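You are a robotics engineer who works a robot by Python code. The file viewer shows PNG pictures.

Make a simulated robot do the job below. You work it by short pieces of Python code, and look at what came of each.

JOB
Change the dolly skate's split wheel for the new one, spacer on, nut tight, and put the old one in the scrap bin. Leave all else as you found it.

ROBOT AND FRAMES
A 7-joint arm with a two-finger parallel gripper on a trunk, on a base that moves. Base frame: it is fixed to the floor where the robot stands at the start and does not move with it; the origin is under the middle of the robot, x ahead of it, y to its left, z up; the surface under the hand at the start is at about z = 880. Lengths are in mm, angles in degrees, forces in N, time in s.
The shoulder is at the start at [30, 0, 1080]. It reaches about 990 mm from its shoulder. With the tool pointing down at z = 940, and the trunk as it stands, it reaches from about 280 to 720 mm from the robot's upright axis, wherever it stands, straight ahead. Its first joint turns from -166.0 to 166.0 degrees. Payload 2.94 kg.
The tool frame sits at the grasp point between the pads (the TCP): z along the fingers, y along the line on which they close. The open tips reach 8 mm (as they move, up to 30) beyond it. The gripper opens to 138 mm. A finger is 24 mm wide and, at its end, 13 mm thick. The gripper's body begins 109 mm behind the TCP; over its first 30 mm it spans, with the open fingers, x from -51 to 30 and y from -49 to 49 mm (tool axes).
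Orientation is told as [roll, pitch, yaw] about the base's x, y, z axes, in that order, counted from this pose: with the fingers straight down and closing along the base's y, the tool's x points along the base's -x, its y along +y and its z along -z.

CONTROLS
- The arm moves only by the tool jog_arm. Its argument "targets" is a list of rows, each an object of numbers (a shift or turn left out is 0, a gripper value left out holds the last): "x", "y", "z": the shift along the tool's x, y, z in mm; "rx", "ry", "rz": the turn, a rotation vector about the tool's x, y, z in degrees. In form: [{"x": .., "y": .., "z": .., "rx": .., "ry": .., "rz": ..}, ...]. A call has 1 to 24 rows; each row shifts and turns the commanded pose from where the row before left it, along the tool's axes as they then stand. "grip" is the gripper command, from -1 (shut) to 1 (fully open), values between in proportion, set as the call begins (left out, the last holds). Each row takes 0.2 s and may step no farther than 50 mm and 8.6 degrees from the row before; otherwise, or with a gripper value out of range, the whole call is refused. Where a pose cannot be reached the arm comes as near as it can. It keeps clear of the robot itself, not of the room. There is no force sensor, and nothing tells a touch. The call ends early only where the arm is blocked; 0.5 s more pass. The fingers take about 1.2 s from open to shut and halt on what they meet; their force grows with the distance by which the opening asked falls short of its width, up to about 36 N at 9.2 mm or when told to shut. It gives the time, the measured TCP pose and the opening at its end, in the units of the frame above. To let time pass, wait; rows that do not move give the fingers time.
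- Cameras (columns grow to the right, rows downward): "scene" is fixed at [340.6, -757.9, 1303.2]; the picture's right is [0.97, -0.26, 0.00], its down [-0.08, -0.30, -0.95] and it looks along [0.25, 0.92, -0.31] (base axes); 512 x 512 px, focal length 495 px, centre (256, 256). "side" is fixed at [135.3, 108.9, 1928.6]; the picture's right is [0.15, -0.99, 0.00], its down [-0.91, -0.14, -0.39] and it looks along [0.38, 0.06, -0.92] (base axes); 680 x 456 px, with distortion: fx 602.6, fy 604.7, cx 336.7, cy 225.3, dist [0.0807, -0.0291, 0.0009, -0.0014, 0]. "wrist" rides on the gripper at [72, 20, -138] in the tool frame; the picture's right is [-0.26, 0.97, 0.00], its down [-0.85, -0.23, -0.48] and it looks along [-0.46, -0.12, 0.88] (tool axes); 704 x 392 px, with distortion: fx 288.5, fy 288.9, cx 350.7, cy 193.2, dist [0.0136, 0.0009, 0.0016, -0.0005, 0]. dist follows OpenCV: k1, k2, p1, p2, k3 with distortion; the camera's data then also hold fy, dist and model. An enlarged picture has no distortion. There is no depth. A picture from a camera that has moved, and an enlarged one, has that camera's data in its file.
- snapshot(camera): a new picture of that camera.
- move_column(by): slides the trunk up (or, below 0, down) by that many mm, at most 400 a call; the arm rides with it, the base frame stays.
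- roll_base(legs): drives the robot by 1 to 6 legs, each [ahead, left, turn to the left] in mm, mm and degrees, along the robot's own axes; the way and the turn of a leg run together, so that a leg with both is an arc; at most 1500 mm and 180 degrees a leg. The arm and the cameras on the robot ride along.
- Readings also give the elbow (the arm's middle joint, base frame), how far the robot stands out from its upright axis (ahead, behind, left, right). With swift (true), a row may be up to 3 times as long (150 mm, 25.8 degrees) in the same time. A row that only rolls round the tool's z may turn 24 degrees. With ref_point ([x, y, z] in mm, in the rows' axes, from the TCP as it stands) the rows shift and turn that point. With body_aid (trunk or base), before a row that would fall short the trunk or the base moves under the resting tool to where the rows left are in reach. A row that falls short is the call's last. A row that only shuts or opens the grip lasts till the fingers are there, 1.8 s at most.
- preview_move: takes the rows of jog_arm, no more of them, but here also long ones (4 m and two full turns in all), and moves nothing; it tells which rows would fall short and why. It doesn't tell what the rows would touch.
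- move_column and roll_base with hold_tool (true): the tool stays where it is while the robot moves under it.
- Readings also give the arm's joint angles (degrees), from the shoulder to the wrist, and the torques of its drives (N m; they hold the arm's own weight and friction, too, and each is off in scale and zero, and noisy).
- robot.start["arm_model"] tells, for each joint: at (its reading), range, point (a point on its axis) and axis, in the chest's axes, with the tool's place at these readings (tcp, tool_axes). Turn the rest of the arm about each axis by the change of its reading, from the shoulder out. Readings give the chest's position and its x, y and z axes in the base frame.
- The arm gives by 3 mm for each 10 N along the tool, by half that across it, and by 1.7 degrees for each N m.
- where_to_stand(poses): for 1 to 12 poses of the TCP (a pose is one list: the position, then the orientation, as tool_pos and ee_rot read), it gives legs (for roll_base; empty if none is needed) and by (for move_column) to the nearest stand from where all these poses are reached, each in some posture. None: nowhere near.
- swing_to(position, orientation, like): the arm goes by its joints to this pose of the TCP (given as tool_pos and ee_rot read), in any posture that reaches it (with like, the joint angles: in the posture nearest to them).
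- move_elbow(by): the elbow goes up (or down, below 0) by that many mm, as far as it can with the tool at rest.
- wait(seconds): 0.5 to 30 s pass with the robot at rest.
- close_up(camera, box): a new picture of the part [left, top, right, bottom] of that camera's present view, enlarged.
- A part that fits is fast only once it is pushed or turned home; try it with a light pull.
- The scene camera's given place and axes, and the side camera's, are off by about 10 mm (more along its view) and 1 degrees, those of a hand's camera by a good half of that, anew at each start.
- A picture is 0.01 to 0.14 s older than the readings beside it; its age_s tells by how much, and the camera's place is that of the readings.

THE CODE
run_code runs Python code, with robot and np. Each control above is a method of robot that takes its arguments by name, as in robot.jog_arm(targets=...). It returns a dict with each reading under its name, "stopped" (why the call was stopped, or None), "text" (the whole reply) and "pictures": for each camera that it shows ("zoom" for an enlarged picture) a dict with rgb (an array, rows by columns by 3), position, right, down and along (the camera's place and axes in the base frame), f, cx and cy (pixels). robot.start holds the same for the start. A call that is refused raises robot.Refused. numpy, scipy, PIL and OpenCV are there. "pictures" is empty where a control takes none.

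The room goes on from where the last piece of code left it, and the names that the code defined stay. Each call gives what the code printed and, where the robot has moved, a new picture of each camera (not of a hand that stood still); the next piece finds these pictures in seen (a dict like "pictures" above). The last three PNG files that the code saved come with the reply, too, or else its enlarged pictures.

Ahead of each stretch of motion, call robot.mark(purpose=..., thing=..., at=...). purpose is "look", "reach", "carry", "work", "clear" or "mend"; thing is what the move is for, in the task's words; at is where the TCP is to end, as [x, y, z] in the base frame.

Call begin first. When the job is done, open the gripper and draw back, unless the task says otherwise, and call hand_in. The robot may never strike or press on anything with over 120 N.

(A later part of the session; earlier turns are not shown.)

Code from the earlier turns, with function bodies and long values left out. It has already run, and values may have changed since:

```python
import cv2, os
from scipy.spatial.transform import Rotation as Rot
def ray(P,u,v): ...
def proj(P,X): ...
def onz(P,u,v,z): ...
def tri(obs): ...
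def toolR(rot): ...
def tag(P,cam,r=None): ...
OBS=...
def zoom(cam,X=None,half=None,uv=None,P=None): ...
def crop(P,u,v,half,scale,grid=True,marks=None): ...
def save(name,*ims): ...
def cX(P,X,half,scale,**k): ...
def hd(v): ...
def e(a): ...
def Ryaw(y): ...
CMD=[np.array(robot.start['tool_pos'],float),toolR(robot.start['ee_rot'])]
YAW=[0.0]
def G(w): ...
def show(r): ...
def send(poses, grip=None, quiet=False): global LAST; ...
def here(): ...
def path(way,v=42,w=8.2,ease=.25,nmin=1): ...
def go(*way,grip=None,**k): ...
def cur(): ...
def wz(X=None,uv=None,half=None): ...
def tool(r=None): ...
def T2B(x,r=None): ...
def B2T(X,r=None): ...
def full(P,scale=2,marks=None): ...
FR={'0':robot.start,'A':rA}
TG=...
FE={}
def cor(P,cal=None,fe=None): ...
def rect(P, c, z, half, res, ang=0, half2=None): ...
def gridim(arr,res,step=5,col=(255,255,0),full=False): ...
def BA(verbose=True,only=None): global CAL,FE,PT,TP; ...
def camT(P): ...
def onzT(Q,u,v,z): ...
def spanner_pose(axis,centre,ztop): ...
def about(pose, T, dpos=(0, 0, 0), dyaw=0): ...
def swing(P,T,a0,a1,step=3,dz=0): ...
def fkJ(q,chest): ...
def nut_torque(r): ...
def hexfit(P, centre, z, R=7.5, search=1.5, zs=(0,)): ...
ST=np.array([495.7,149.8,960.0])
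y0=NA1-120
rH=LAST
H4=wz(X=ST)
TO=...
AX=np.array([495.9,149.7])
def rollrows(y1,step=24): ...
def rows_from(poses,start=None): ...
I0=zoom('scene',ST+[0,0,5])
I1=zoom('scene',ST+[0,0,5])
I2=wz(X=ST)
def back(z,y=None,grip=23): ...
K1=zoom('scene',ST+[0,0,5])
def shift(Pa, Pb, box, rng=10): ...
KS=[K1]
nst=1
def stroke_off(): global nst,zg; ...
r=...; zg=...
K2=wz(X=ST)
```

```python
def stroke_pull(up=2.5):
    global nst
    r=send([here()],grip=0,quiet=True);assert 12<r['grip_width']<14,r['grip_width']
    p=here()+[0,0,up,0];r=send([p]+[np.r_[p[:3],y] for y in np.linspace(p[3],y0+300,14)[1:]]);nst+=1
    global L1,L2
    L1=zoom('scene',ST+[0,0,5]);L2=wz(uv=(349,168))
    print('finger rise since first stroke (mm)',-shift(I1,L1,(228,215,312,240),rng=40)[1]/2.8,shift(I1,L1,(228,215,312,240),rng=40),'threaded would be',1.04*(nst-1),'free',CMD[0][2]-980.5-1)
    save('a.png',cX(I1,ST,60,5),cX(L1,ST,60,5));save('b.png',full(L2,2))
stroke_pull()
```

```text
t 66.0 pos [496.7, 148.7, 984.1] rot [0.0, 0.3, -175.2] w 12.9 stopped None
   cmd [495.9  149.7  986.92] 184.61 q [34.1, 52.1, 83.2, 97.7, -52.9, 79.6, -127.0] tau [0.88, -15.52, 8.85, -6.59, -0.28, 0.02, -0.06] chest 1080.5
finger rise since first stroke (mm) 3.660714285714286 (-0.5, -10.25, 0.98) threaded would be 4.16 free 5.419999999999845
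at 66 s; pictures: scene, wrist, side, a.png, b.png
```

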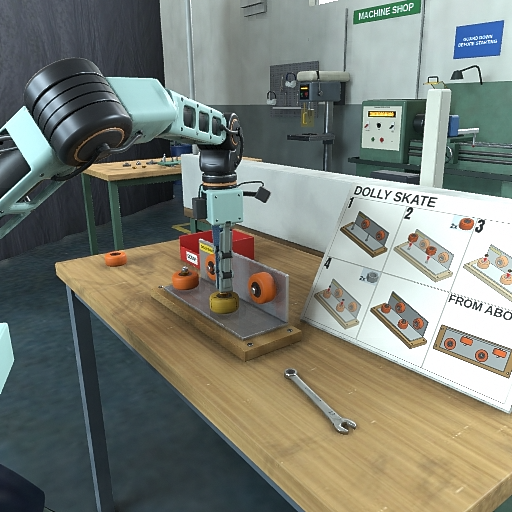

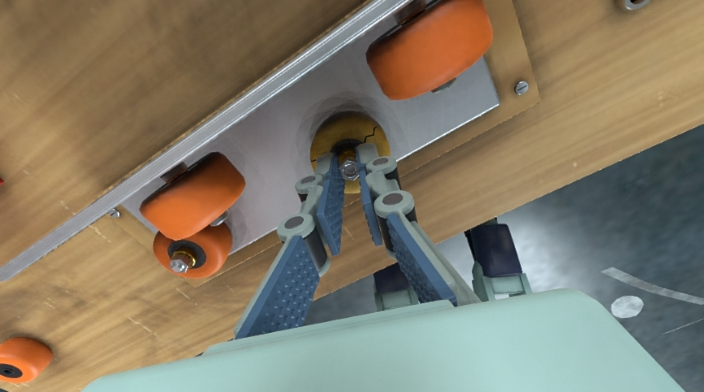

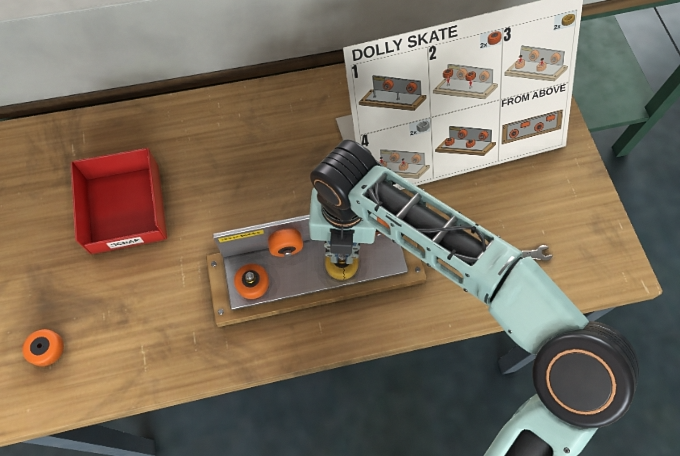

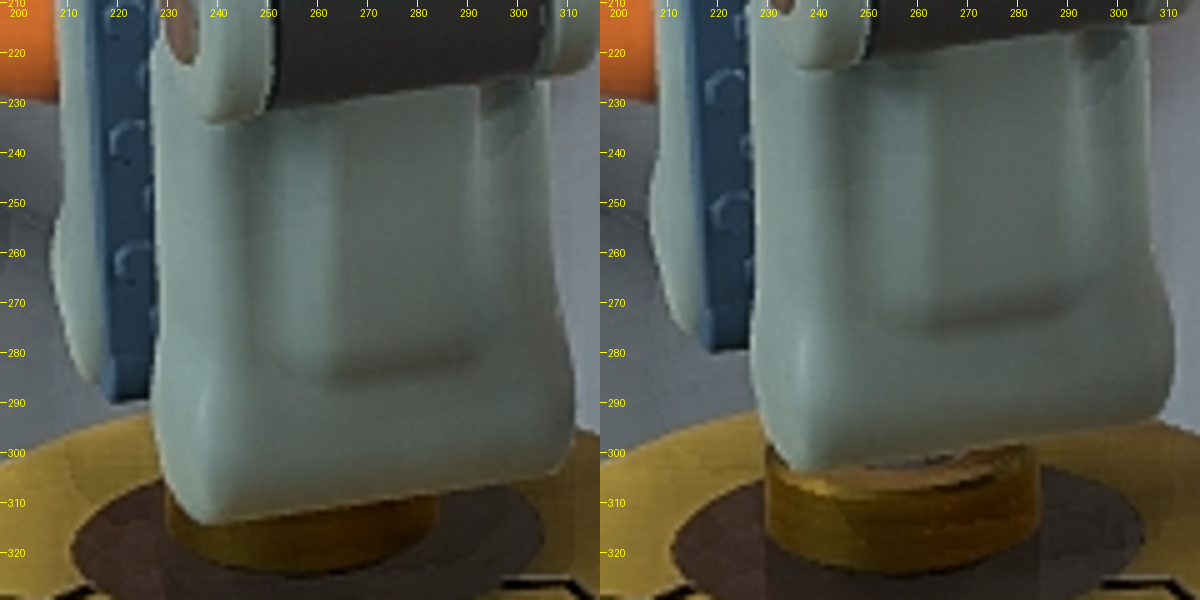

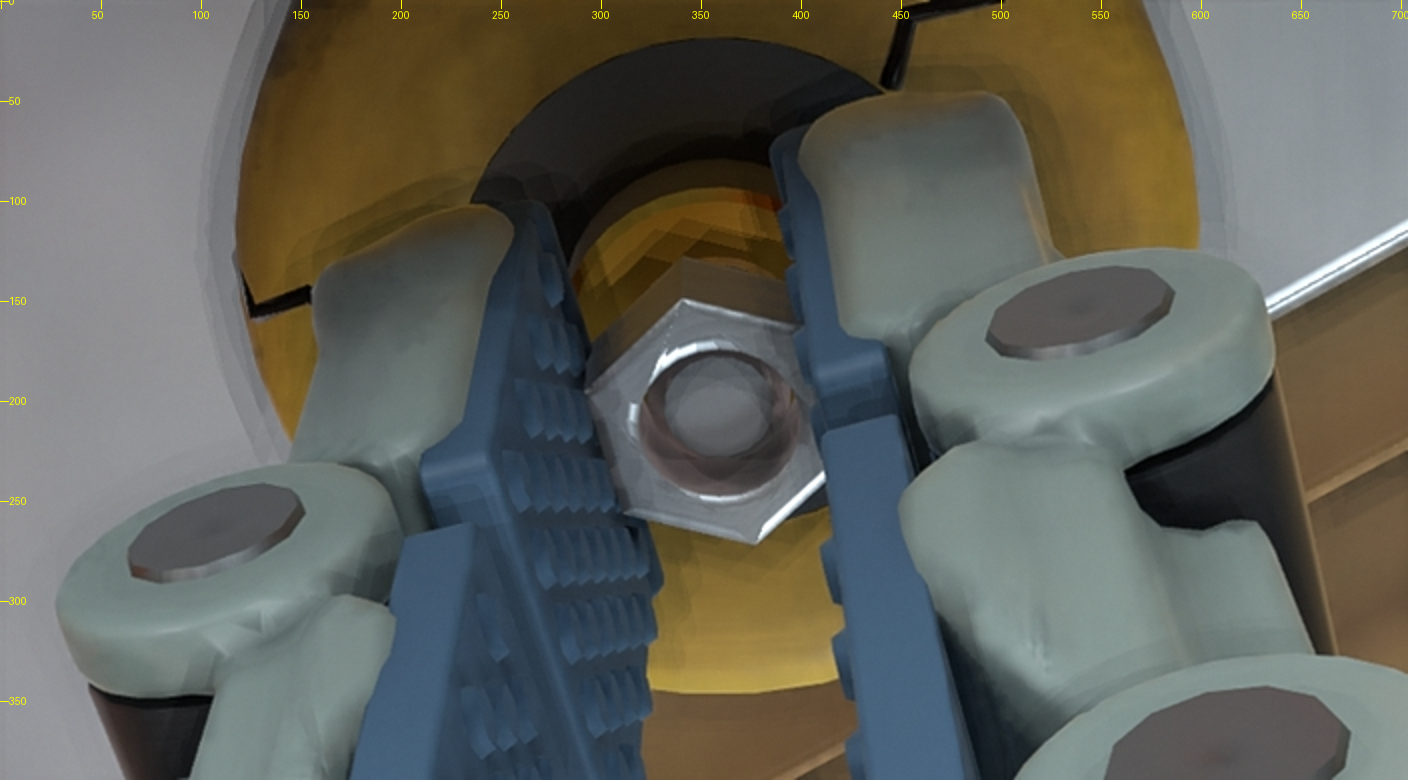

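```python
prev=3.66
for i in range(2):
    zg+=1.04;r=back(zg);K=zoom('scene',ST+[0,0,5]);KS.append(K)
    dv=int(round(2.9*(nst-2)));s=shift(KS[-2],K,(236,274-dv,256,290-dv));print('shift px',s)
    if abs(s[1]+2.9)>1.2: print('unexpected');break
    stroke_pull()
    rise=-shift(I1,L1,(228,215,312,240),rng=40)[1]/2.8
    if rise-prev>1.7: print('free?');break
    prev=rise
save('c.png',*[cX(K,ST,40,5) for K in KS[-3:]])
```

```text
t 69.7 pos [496.3, 147.7, 985.4] rot [0.0, 0.2, -115.7] w 23.1 stopped None
   cmd [495.9  149.7  985.46] -115.39 q [-1.6, 23.3, 20.3, 97.6, -8.8, 60.6, 140.4] tau [-0.08, -14.73, 2.15, -7.84, -0.02, -0.04, -0.04] chest 1080.6
shift px (0.0, -3.0, 0.76)
t 73.7 pos [495.6, 147.0, 988.9] rot [-0.1, 0.4, -175.4] w 13.1 stopped None
   cmd [495.9  149.7  987.96] 184.61 q [34.2, 51.8, 83.3, 97.6, -52.6, 79.7, -127.0] tau [0.13, -14.73, 6.77, -5.73, -0.06, 0.11, -0.02] chest 1080.9
finger rise since first stroke (mm) 6.607142857142858 (-1.25, -18.5, 0.98) threaded would be 5.2 free 6.459999999999809
free?
at 74 s; pictures: scene, wrist, side, a.png, b.png, c.png
```

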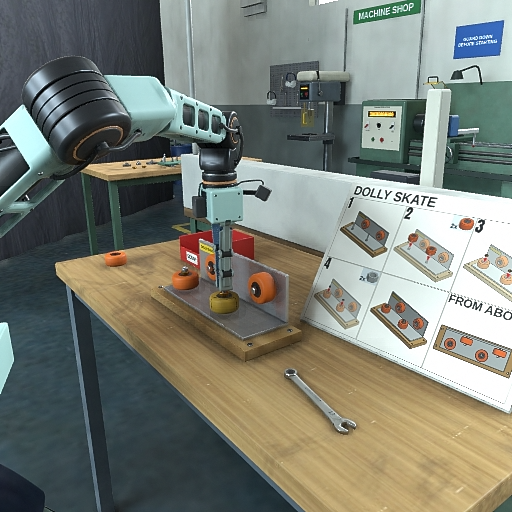

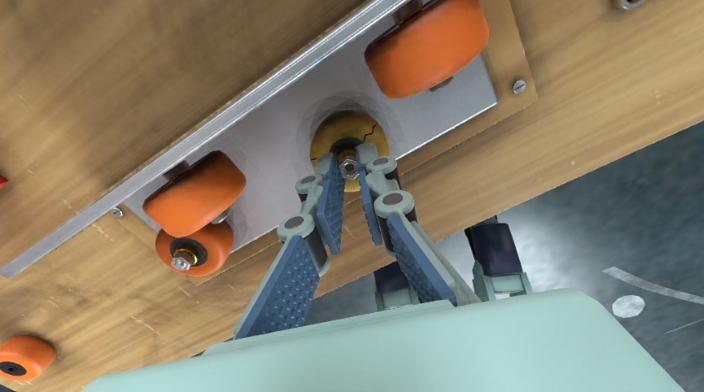

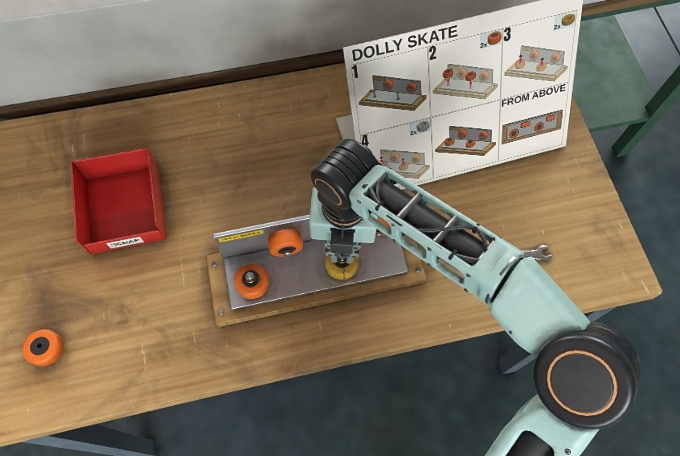

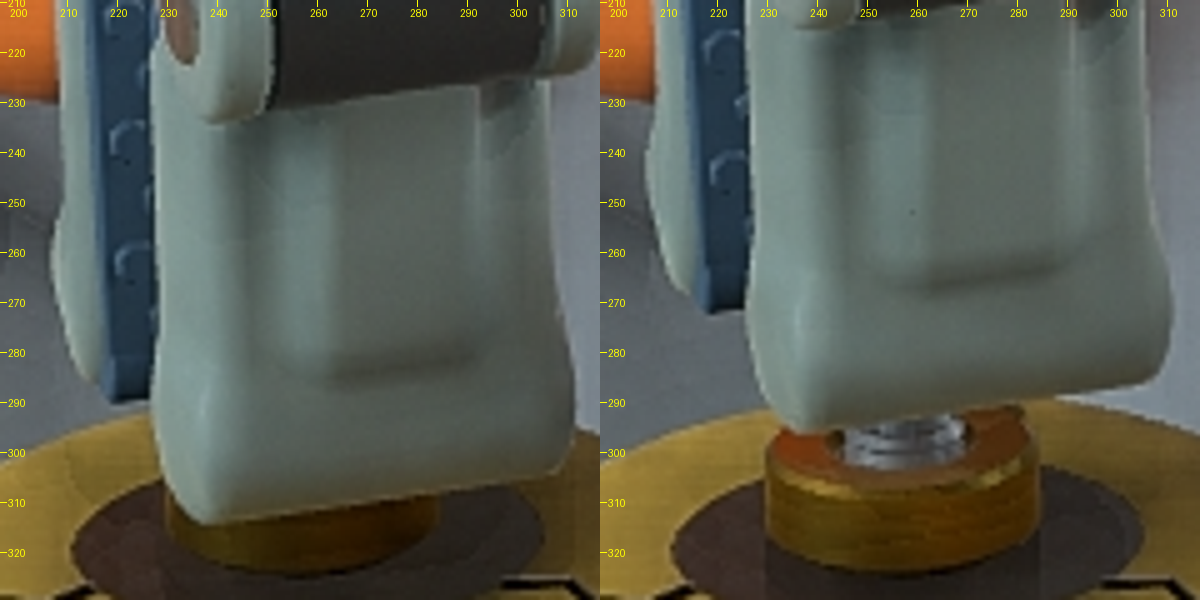

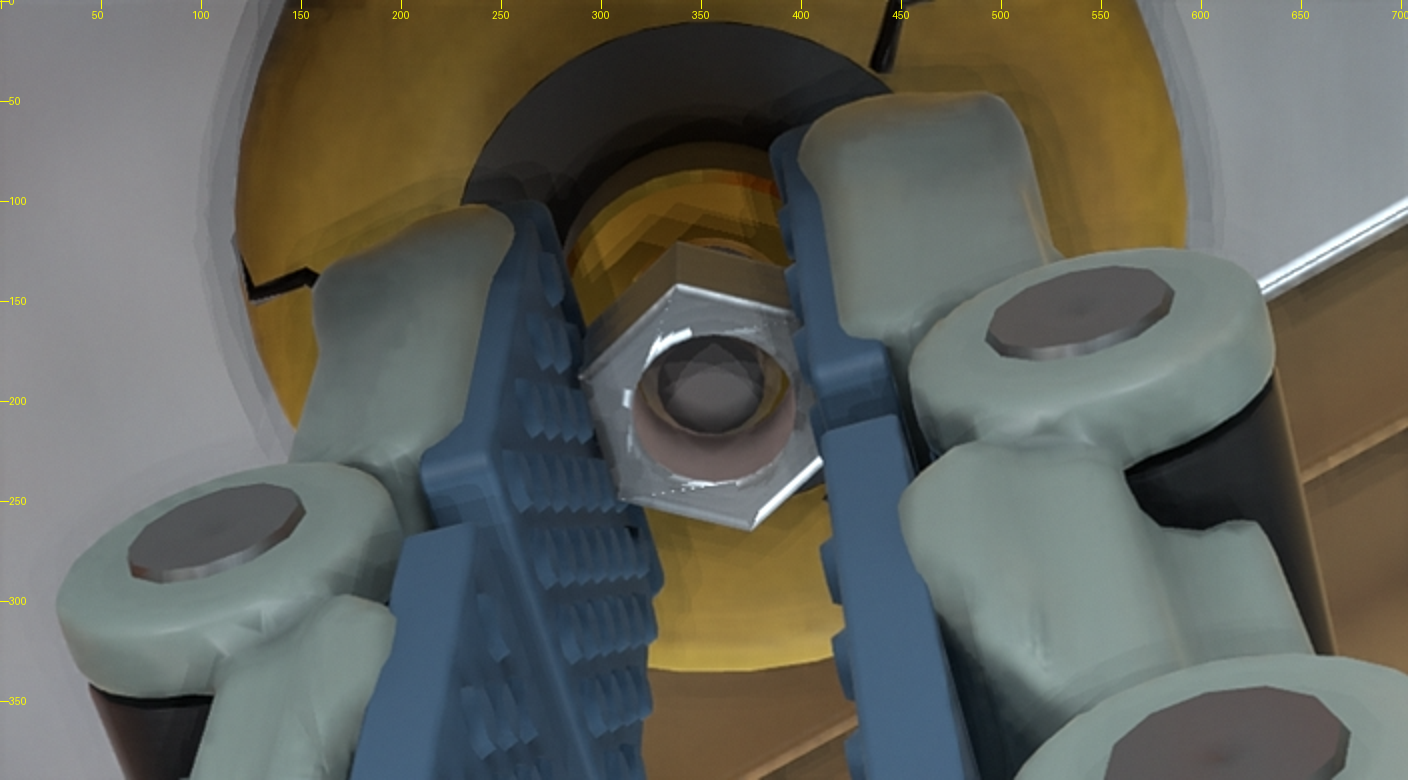

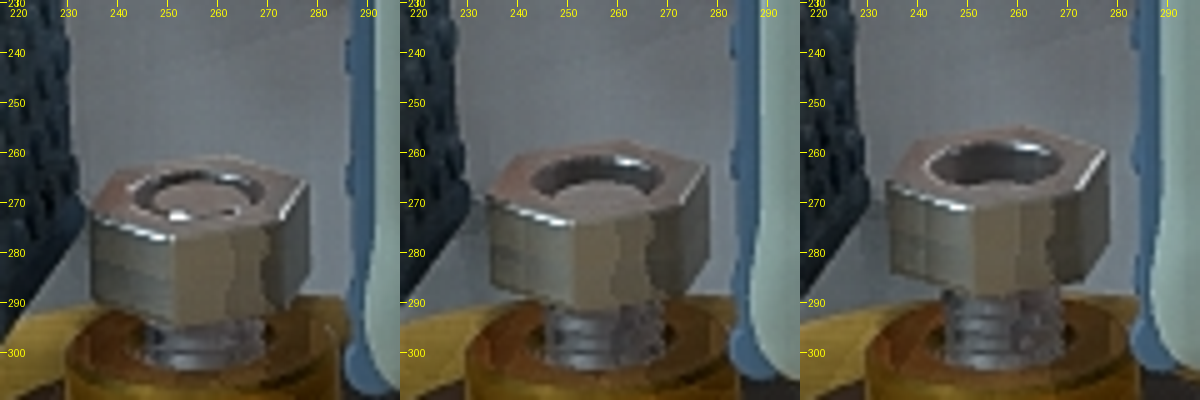

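```python
def sk(u,n): return (ST+u*e(111.5)+n*e(21.5))[:2]
NP=sk(-45,-100);SP=sk(15,-100);print(NP,SP)
robot.mark(purpose='carry',thing='nut',at=[float(NP[0]),float(NP[1]),908.3])
r=go([*AX,998,184.6],v=5)
M0=wz(uv=(349,168));M0s=zoom('scene',ST+[0,0,5])
r=go([*sk(-15,-40),1000,165],[*sk(-42,-95),955,130],[*NP,918,124.6],v=26,w=7)
r=go([*NP,908.6,124.6],v=5)
M1=zoom('scene',[*NP,885]);M2=wz(uv=(349,168))
save('a.png',cX(M0s,ST,60,5),cX(M1,[*NP,885],60,5));save('b.png',full(M2,2))
```

```text
[419.15  71.28] [397.16 127.11]
t 74.6 pos [496.3, 149.0, 998.1] rot [-0.1, 0.3, -175.6] w 13.1 stopped None
   cmd [495.9 149.7 998. ] 184.6 q [34.1, 51.1, 83.7, 96.6, -51.8, 80.6, -127.2] tau [-0.06, -14.35, 7.5, -5.29, 0.11, 0.13, -0.09] chest 1080.8
t 77.5 pos [418.7, 71.1, 918.1] rot [-0.3, 0.1, 124.7] w 13.1 stopped None
   cmd [419.15  71.28 918.  ] 124.6 q [49.2, 37.8, 75.0, 120.9, -45.1, 57.0, -74.0] tau [-0.09, -10.86, 5.55, -5.49, -0.07, -0.08, 0.07] chest 1080.3
t 78.1 pos [420.5, 69.5, 908.6] rot [-0.2, 0.1, 124.7] w 13.1 stopped None
   cmd [419.15  71.28 908.6 ] 124.6 q [48.1, 38.6, 73.5, 121.2, -46.1, 56.2, -73.4] tau [-0.32, -9.93, 5.01, -5.52, -0.17, -0.32, 0.0] chest 1080.4
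at 78 s; pictures: scene, wrist, side, a.png, b.png
```

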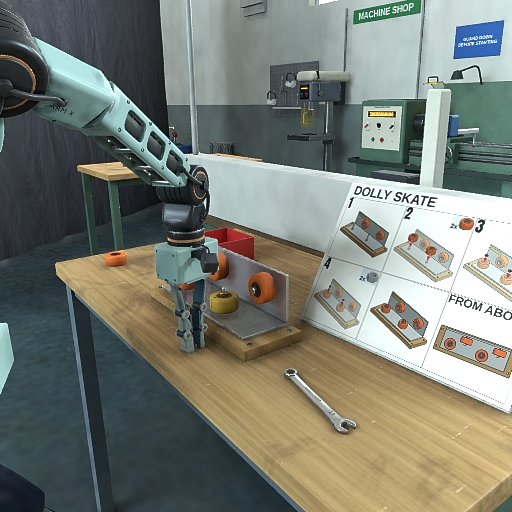

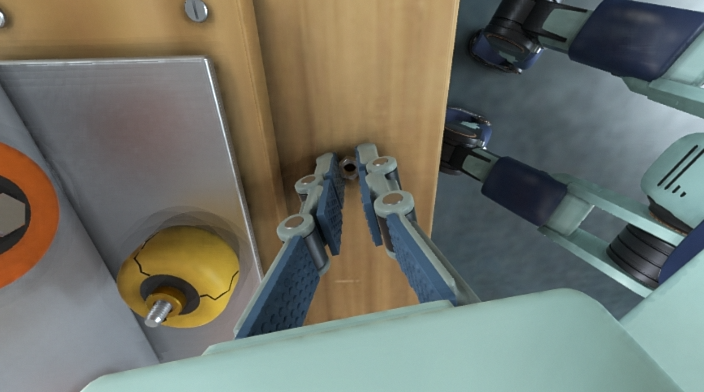

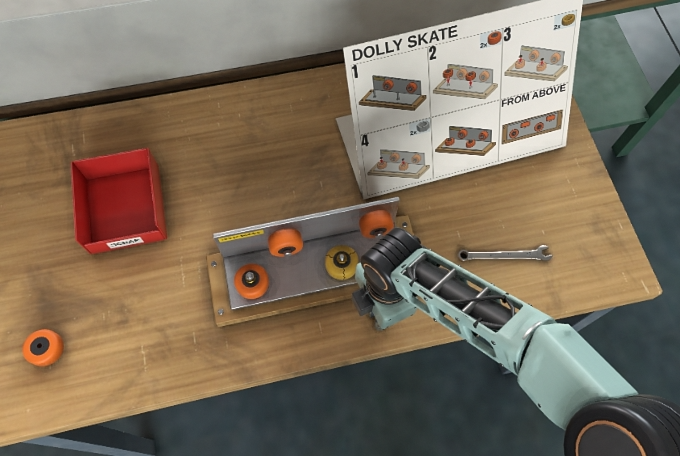

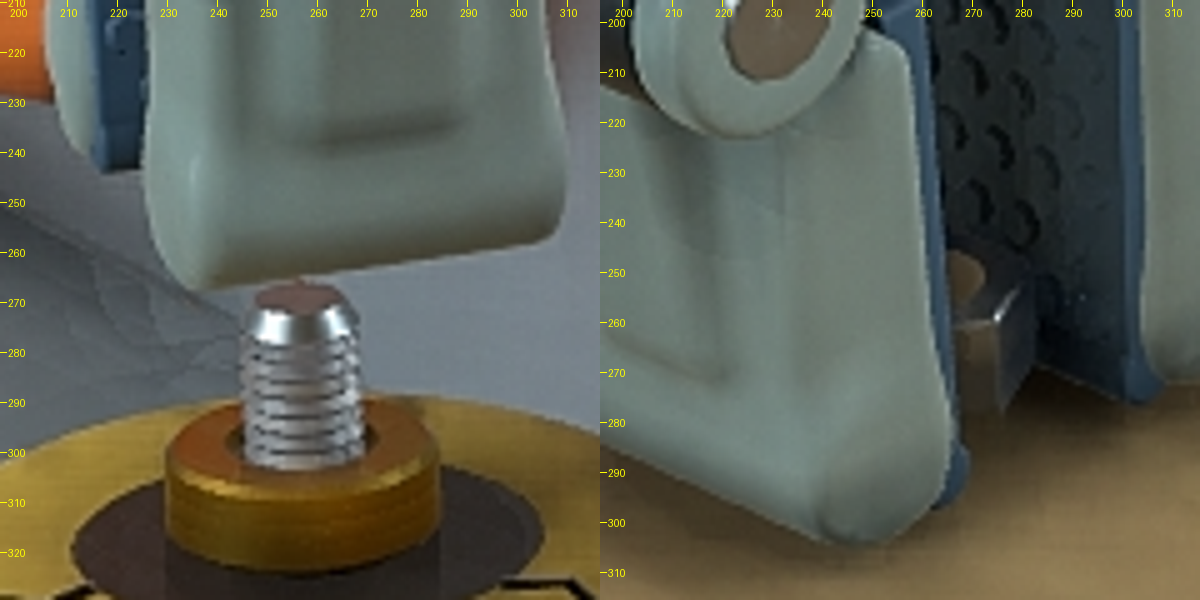

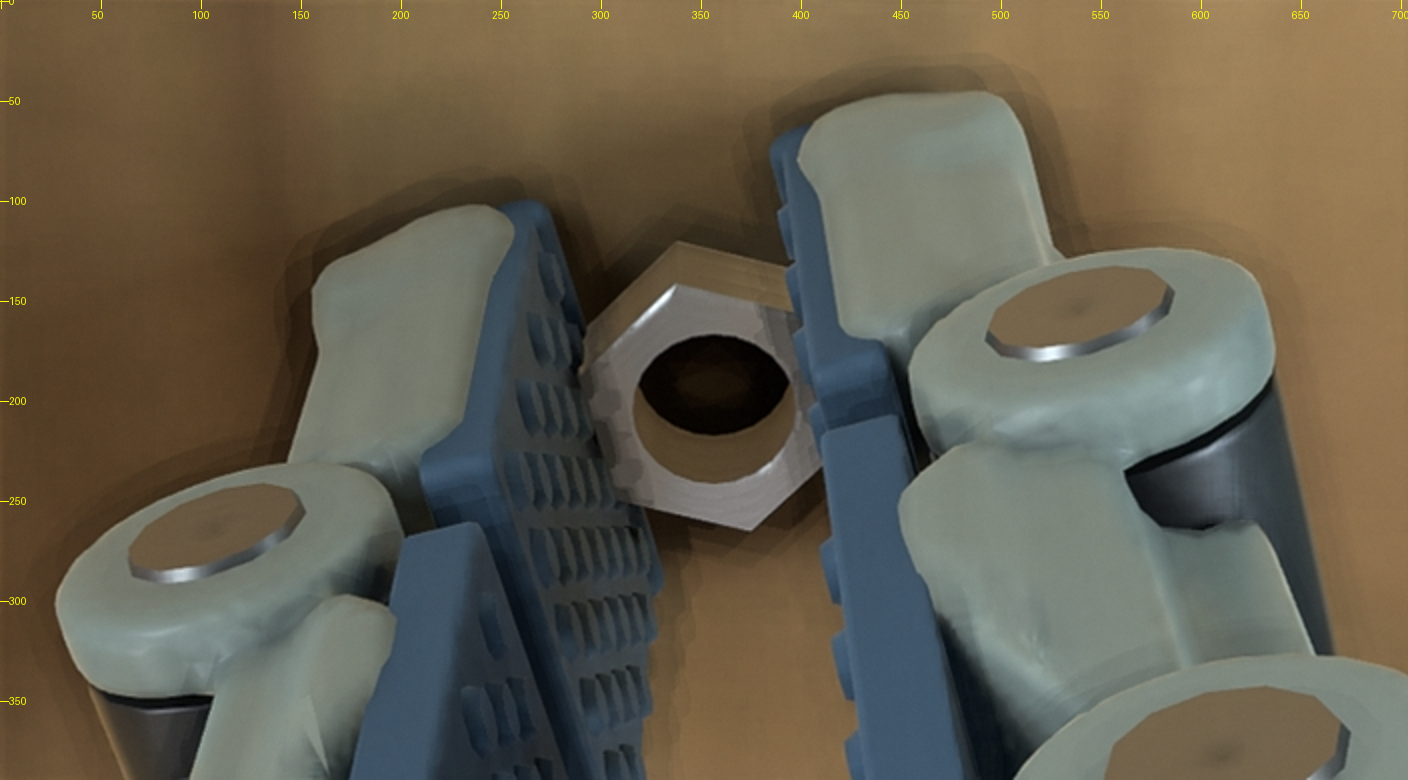

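```python
X,res_=tri([(cor(M2),338,141.5),(cor(M1),274.5,259)]);print('nut top vertex',X,res_)
if X[2]>886.6: r=go([*NP,908.6-min(1.5,X[2]-886),124.6])
NZ=CMD[0][2]
robot.mark(purpose='clear',thing='nut',at=[float(NP[0]),float(NP[1]),940])
r=send([here()],grip=29,quiet=True)
robot.mark(purpose='reach',thing='spacer',at=[495.9,149.7,975.3])
r=go([*NP,935,123],[*sk(-20,-55),1000,100],[*sk(0,-4),1005,77],[*AX,993,75],v=30,w=7)
rM=LAST;FR['M']=rM
M3=zoom('scene',ST+[0,0,15]);M4=wz(X=ST);M3['fr']=M4['fr']='M'
save('a.png',full(M3,2));save('b.png',full(M4,2))
```

```text
nut top vertex [423.33  63.57 887.37] [np.float64(0.4646747084973304), np.float64(0.4646747084974203)]
t 78.5 pos [420.5, 69.5, 908.6] rot [-0.2, 0.1, 124.7] w 13.1 stopped None
   cmd [419.15  71.28 907.23] 124.6 q [48.1, 38.6, 73.5, 121.2, -46.2, 56.1, -73.4] tau [-0.95, -9.86, 4.62, -4.11, -0.12, -0.34, 0.0] chest 1080.4
t 81.7 pos [496.9, 149.1, 992.0] rot [-0.3, -0.1, 74.8] w 29.4 stopped None
   cmd [495.9 149.7 993. ] 75.0 q [26.2, 34.7, 61.4, 96.9, -32.6, 68.1, -31.3] tau [0.16, -14.78, 5.54, -6.32, 0.03, -0.07, -0.07] chest 1080.6
at 82 s; pictures: scene, wrist, side, a.png, b.png
```

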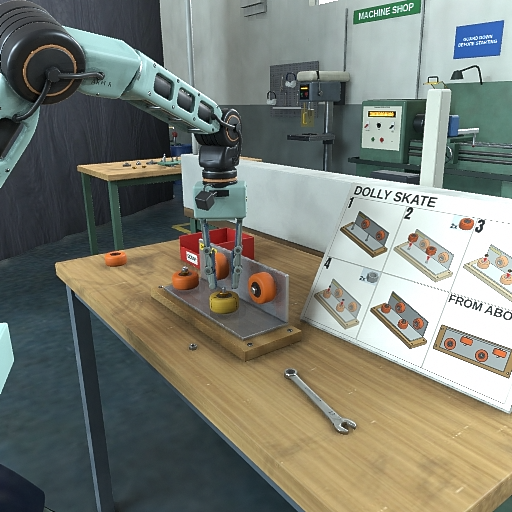

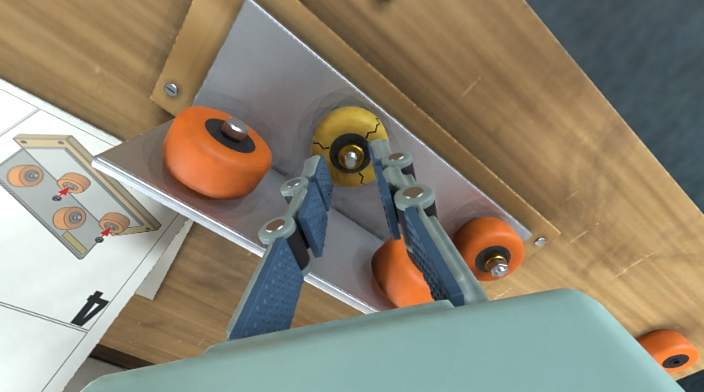

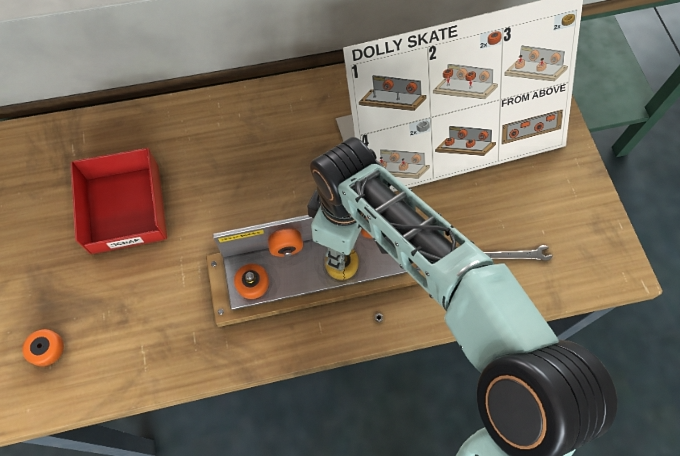

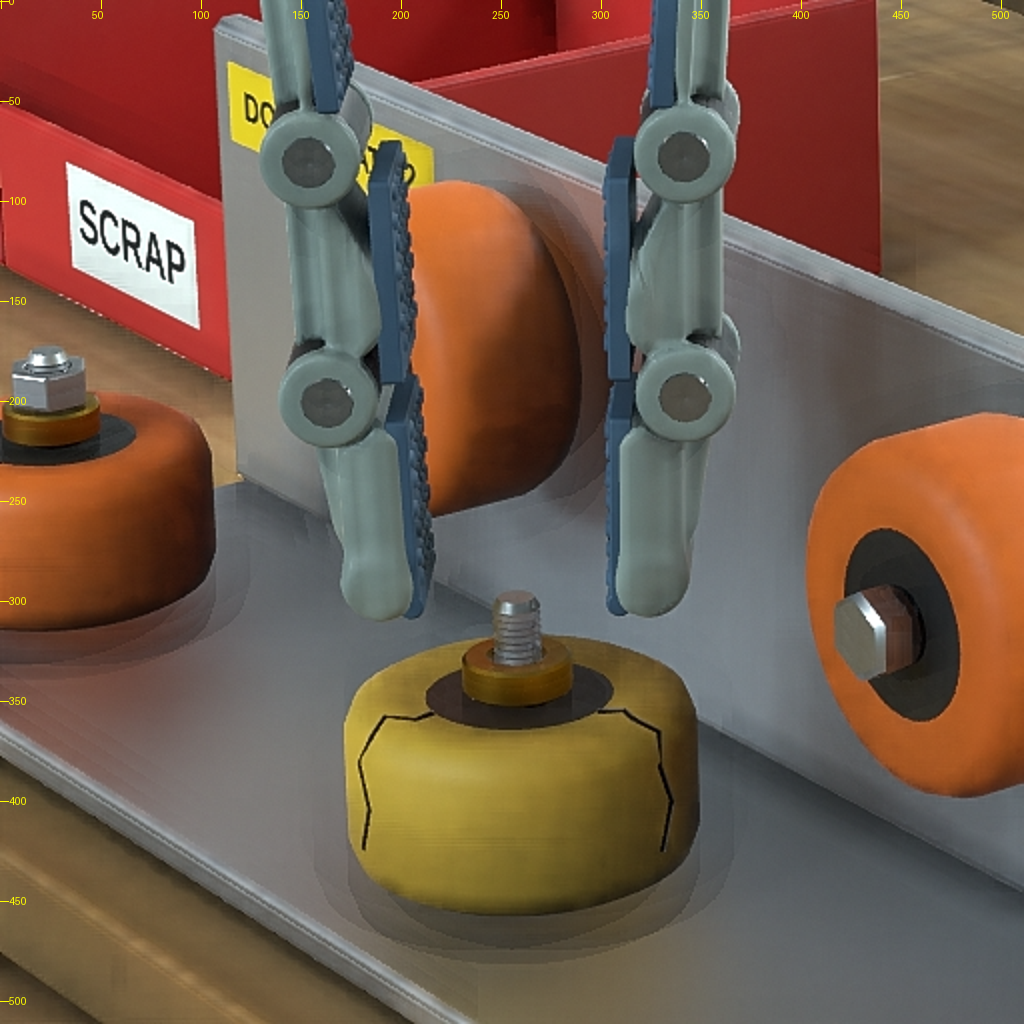

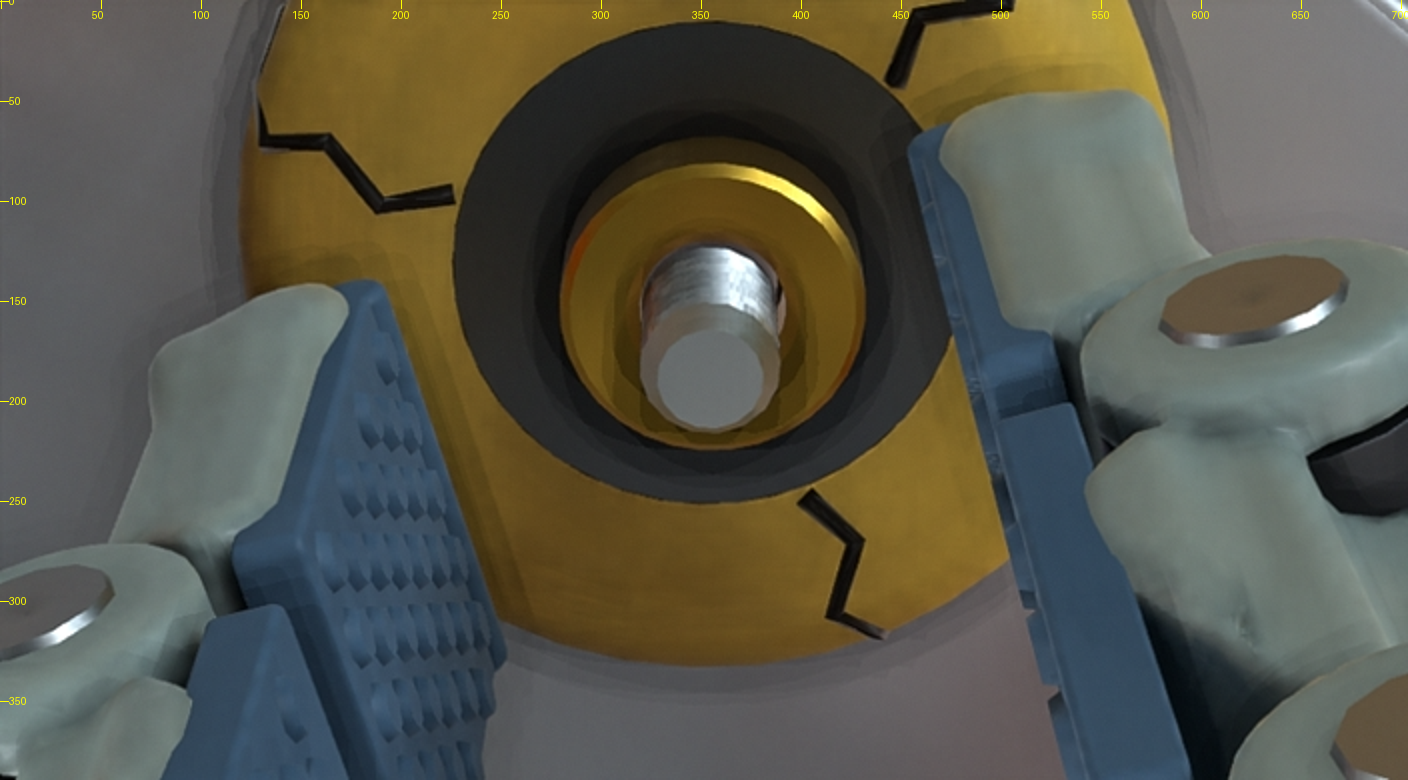

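```python
TG['k1m']=([13.7,13.7,-7],[.3,2,3]);TG['k2m']=([13.7,14.6,-47],[.3,2,3])
TO+=[('k1m',1,1,M3,163,199,.2),('k1m',1,-1,M3,342.5,198.5,.2),('k2m',1,1,M3,153.5,80.5,.2),('k2m',1,-1,M3,341.5,78,.2),('k1m',1,1,M4,626,148,.2)]
OBS['stud']+=[(M4,354.5,189),(M3,258,298.5)]
MW=cur()['wrist'];MW['fr']='M'
OBS['sBR']+=[(MW,171,89,.8)];OBS['sFL']+=[(MW,540,241,.8)];OBS['new']+=[(MW,676,362,1.5)]
for k in ('C','E','F','G'): pass
BA(only=['stud','stud2','new','scr1'])
Q=camT(M4);zst=(tool(rM)[0][2]+FE['M'][2]-PT['stud'][2])
sT=onzT(Q,354.5,189,zst);print('stud in tool',sT,'spacer',onzT(Q,356,154,zst+9.1), 'cmd frame',CMD[0]+CMD[1]@sT)
Q=camT(H4);zst2=(tool(rH)[0][2]+FE['H'][2]-PT['stud'][2]);s2=onzT(Q,362,205.5,zst2);print('H:',s2,np.array([495.7,149.8,1000])+Ryaw(y0)@s2)
```

```text
stud2 wrist D 97 153 mm [0.16 2.66]
   b1 wrist 0 664 299 mm [ 0.25 -1.79]
   b2 wrist 0 212 341 mm [-0.42 -2.16]
   tip34 wrist A 476 30 mm [1.52 0.02]
   k1 wrist A 175.5 173 mm [ 0.65 -0.22]
   k1 wrist A 651 105.5 mm [ 0.43 -0.08]
   k2 wrist A 586 196 mm [0.51 0.  ]
   k1m scene M 342.5 198.5 mm [ 0.72 -0.51]
   k1m wrist M 626 148 mm [-0.46  0.07]
{'side': array([-4.22, -2.45,  0.55,  0.6 ,  0.48, -0.43]), 'scene': array([-10.75, -10.6 ,   8.7 ,   0.32,  -0.77,   0.82]), 'wrist': array([-0.17,  4.39, -8.52, -0.16,  0.37,  0.19])} 79.3090575336447
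{'0': array([-0.25, -0.33, -1.1 ,  0.03,  0.12, -0.13]), 'A': array([-0.59, -0.07,  0.06,  0.23,  0.04,  0.03]), 'B': array([ 0.59, -0.75, -0.04, -0.05, -0.04,  0.02]), 'C': array([ 0.,  0., -0.,  0., -0.,  0.]), 'D': array([ 0.4 ,  0.13,  0.35,  0.01, -0.01,  0.11]), 'E': array([-0.,  0.,  0., -0., -0., -0.]), 'F': array([ 0., -0., -0., -0.,  0., -0.]), 'G': array([-0.,  0., -0., -0.,  0., -0.]), 'H': array([ 0.07,  0.87,  0.13,  0.06,  0.03, -0.  ]), 'M': array([-0.15,  0.07,  0.3 , -0.01, -0.03, -0.03])}
{'tip34': array([11.98,  1.02, 29.66]), 'k1': array([14.65, 13.53, -7.72]), 'k2': array([ 14.96,  14.59, -47.88]), 'tip138': array([11.72, -0.11,  7.84]), 'k1b': array([13.31, 13.41, -8.44]), 'k2b': array([ 13.42,  14.4 , -48.46]), 'k1h': array([13.42, 13.65, -5.79]), 'k2h': array([ 13.67,  14.74, -46.21]), 'k1m': array([13.73, 14.38, -7.19]), 'k2m': array([ 13.72,  14.84, -46.91])}
stud [495.56 149.36 959.99] [0.37 0.41 0.71]
stud2 [436.85 297.7  959.63] [0.63 0.66 0.78]
new [281.72 622.02 910.48] [1.01 1.56 1.69]
scr1 [ 630.96 -140.93  878.85] [0.6  0.61 0.78]
stud in tool [ 0.22  1.8  32.32] spacer [ 0.74  2.21 41.42] cmd frame [494.1  149.96 960.68]
H: [-0.09  0.09 40.25] [495.74 149.68 959.75]
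at 82 s; pictures: none, as the robot has not moved
```

```python
AX75=np.array([494.2,149.9])
r=go([*AX75,984,75],[*AX75,975.5,75],v=7,grip=26)
r=send([here()],grip=0)
O0=wz(uv=(349,168));O0s=zoom('scene',ST+[0,0,5])
robot.mark(purpose='carry',thing='spacer',at=[float(SP[0]),float(SP[1]),909])
if 16<r['grip_width']<19.5:
    r=go([*AX75,999,75],v=6)
O1=wz(uv=(349,168));O1s=zoom('scene',ST+[0,0,5])
save('a.png',cX(O0s,ST-[0,0,5],60,5),cX(O1s,ST+[0,0,5],60,5));save('b.png',full(O0,1),full(O1,1))
```

```text
t 82.8 pos [493.5, 149.1, 974.5] rot [-0.3, -0.1, 74.8] w 26.4 stopped None
   cmd [494.2 149.9 975.5] 75.0 q [26.4, 36.0, 61.6, 98.7, -34.4, 66.3, -29.7] tau [0.01, -13.69, 4.74, -5.9, 0.03, -0.13, -0.02] chest 1078.4
t 83.6 pos [495.1, 148.2, 974.2] rot [-0.4, -0.1, 74.8] w 17.4 stopped None
   cmd [494.2 149.9 975.5] 75.0 q [26.4, 36.0, 61.5, 98.7, -34.5, 66.2, -29.8] tau [-0.75, -13.84, 5.91, -5.42, 0.67, 0.3, 0.03] chest 1078.4
t 84.9 pos [492.9, 148.1, 999.1] rot [-0.1, -0.1, 74.9] w 17.4 stopped None
   cmd [494.2 149.9 999. ] 75.0 q [27.1, 34.3, 62.8, 96.9, -32.4, 69.0, -31.2] tau [-0.05, -13.78, 5.27, -7.05, 0.02, 0.07, -0.03] chest 1078.4
at 85 s; pictures: scene, wrist, side, a.png, b.png
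```

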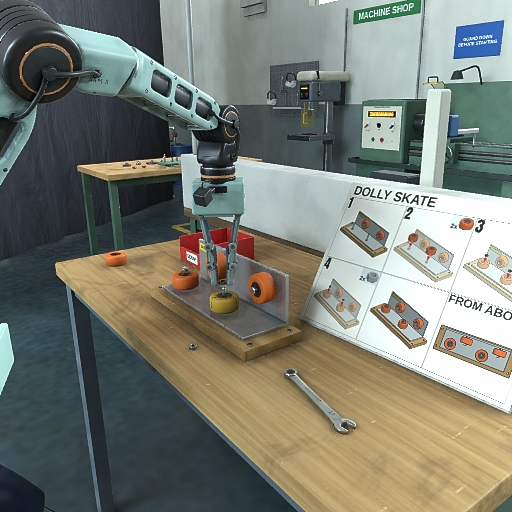

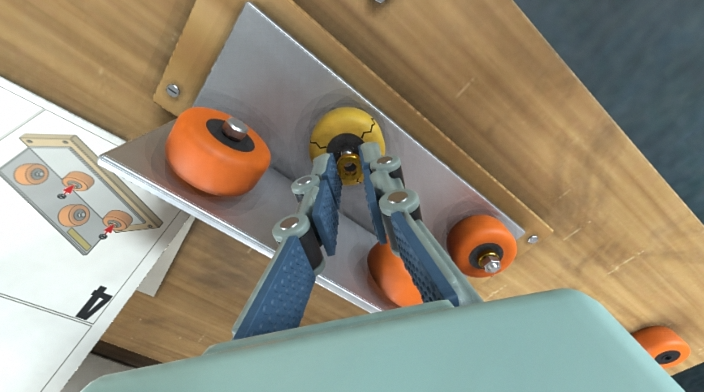

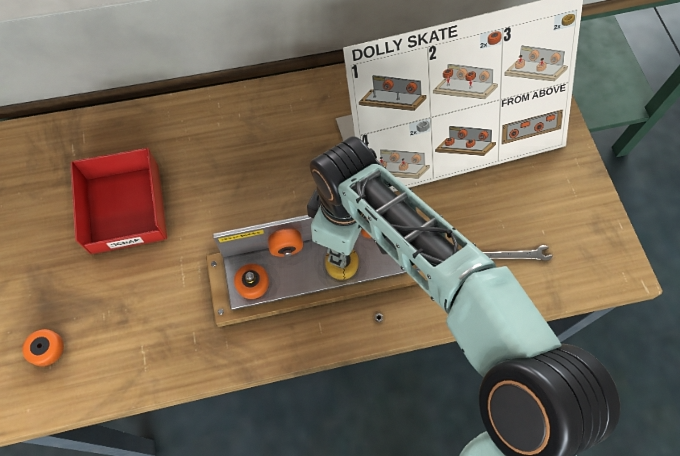

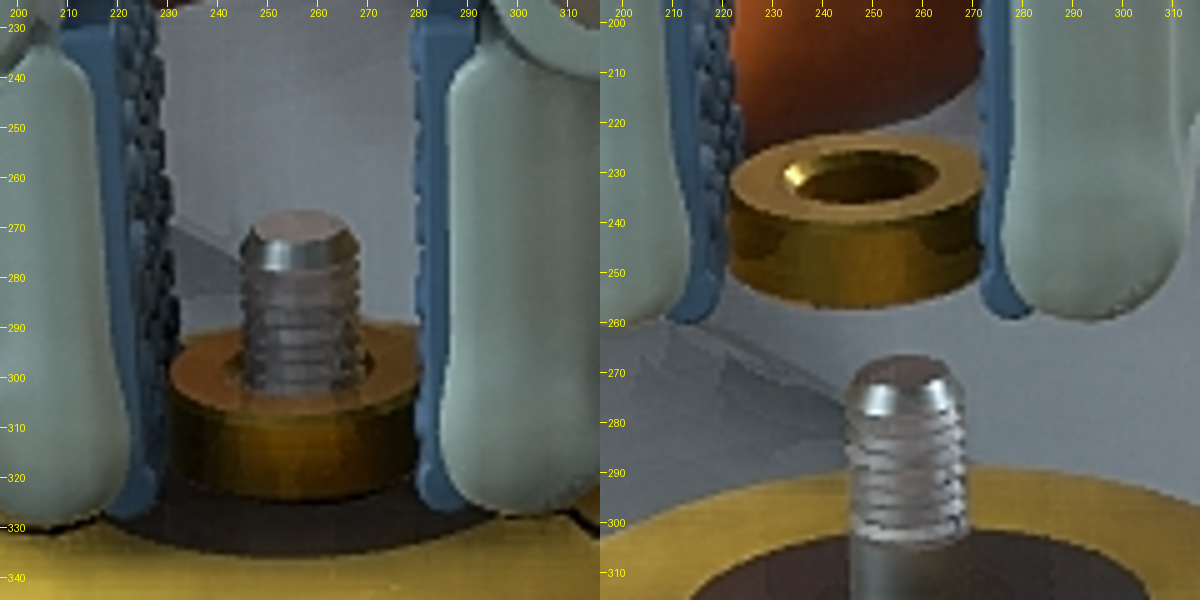

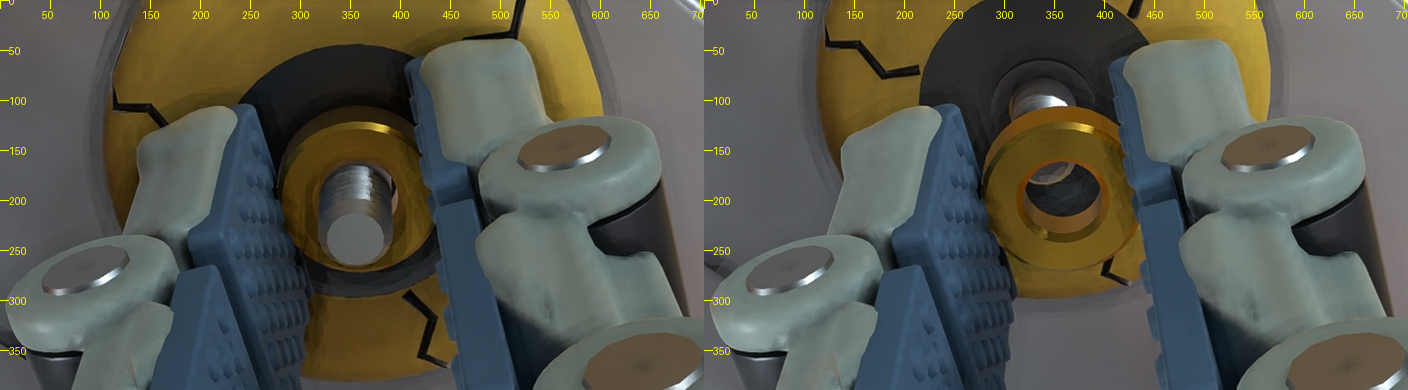

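```python
r=go([*sk(5,-40),1000,75],[*sk(14,-95),955,75],[*SP,918,75],v=26)
r=go([*SP,908.7,75],v=5)
O2=wz(uv=(349,168));O2s=zoom('scene',[*SP,885]);rO=LAST
save('a.png',cX(O2s,[*SP,885],60,5),full(O2,1))
```

```text
t 86.9 pos [396.9, 125.9, 916.0] rot [-0.1, -0.2, 74.8] w 17.4 stopped None
   cmd [397.16 127.11 918.  ] 75.0 q [34.9, 27.5, 63.9, 122.4, -33.0, 49.5, -25.9] tau [0.41, -10.7, 4.58, -5.85, 0.11, -0.06, -0.06] chest 1078.8
t 87.6 pos [397.4, 126.1, 909.9] rot [-0.1, -0.1, 74.9] w 17.4 stopped None
   cmd [397.16 127.11 908.7 ] 75.0 q [33.8, 28.2, 62.7, 122.7, -34.1, 48.7, -25.1] tau [-0.09, -9.24, 3.97, -4.59, 0.05, -0.23, -0.02] chest 1078.9
at 88 s; pictures: scene, wrist, side, a.png
```

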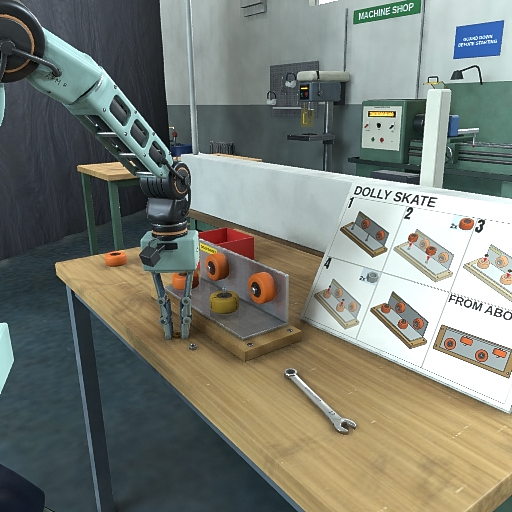

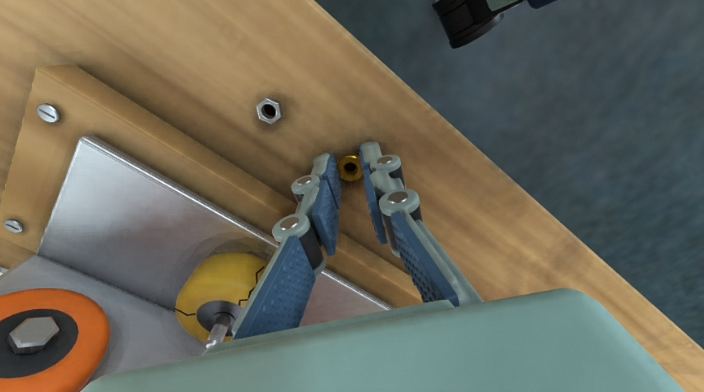

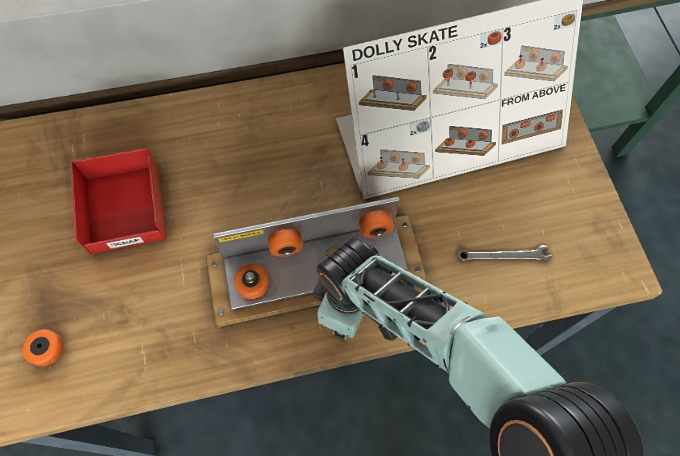

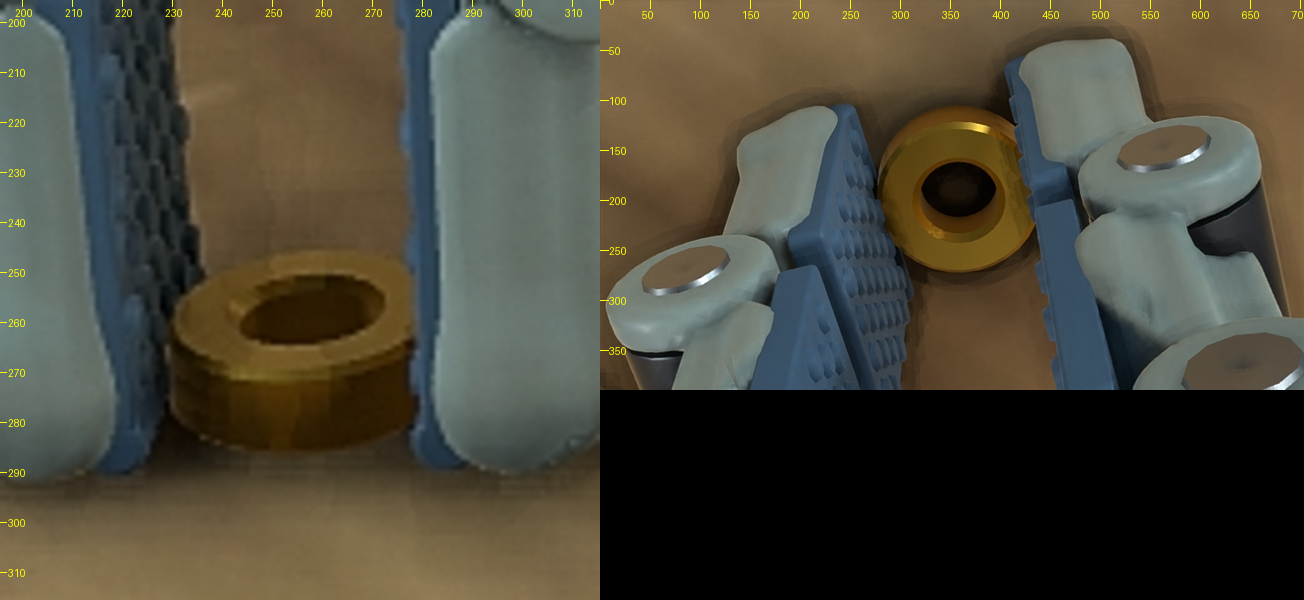

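```python
robot.mark(purpose='clear',thing='spacer',at=[float(SP[0]),float(SP[1]),945])
r=send([here(),here(),here()+[0,0,10,0],np.r_[SP,945,72]],grip=30,quiet=True)
robot.mark(purpose='reach',thing='split wheel',at=[495.,149.8,950])
r=go([*sk(10,-70),995,52],[*sk(0,-6),1004,17],[495,149.8,985,14],v=28,w=7,grip=73)
rP=LAST;FR['P']=rP
P1_=zoom('scene',ST+[0,0,0]);P2_=wz(X=ST,half=110);P2_['fr']='P'
Q=camT(P2_);print(proj(Q,[0,0,25]))
save('a.png',full(P1_,2));save('b.png',full(P2_,2,[(proj(Q,[[0,0,25],[0,0,40.5]]),'red',1)]))
```

```text
t 91.9 pos [495.8, 147.8, 986.1] rot [0.2, -0.3, 14.0] w 72.3 stopped None
   cmd [495.  149.8 985. ] 14.0 q [18.7, 29.4, 48.4, 97.5, -23.9, 63.8, 22.8] tau [0.68, -14.48, 3.98, -7.16, 0.15, -0.06, -0.06] chest 1078.6
[342.61 198.66]
at 92 s; pictures: scene, wrist, side, a.png, b.png
```

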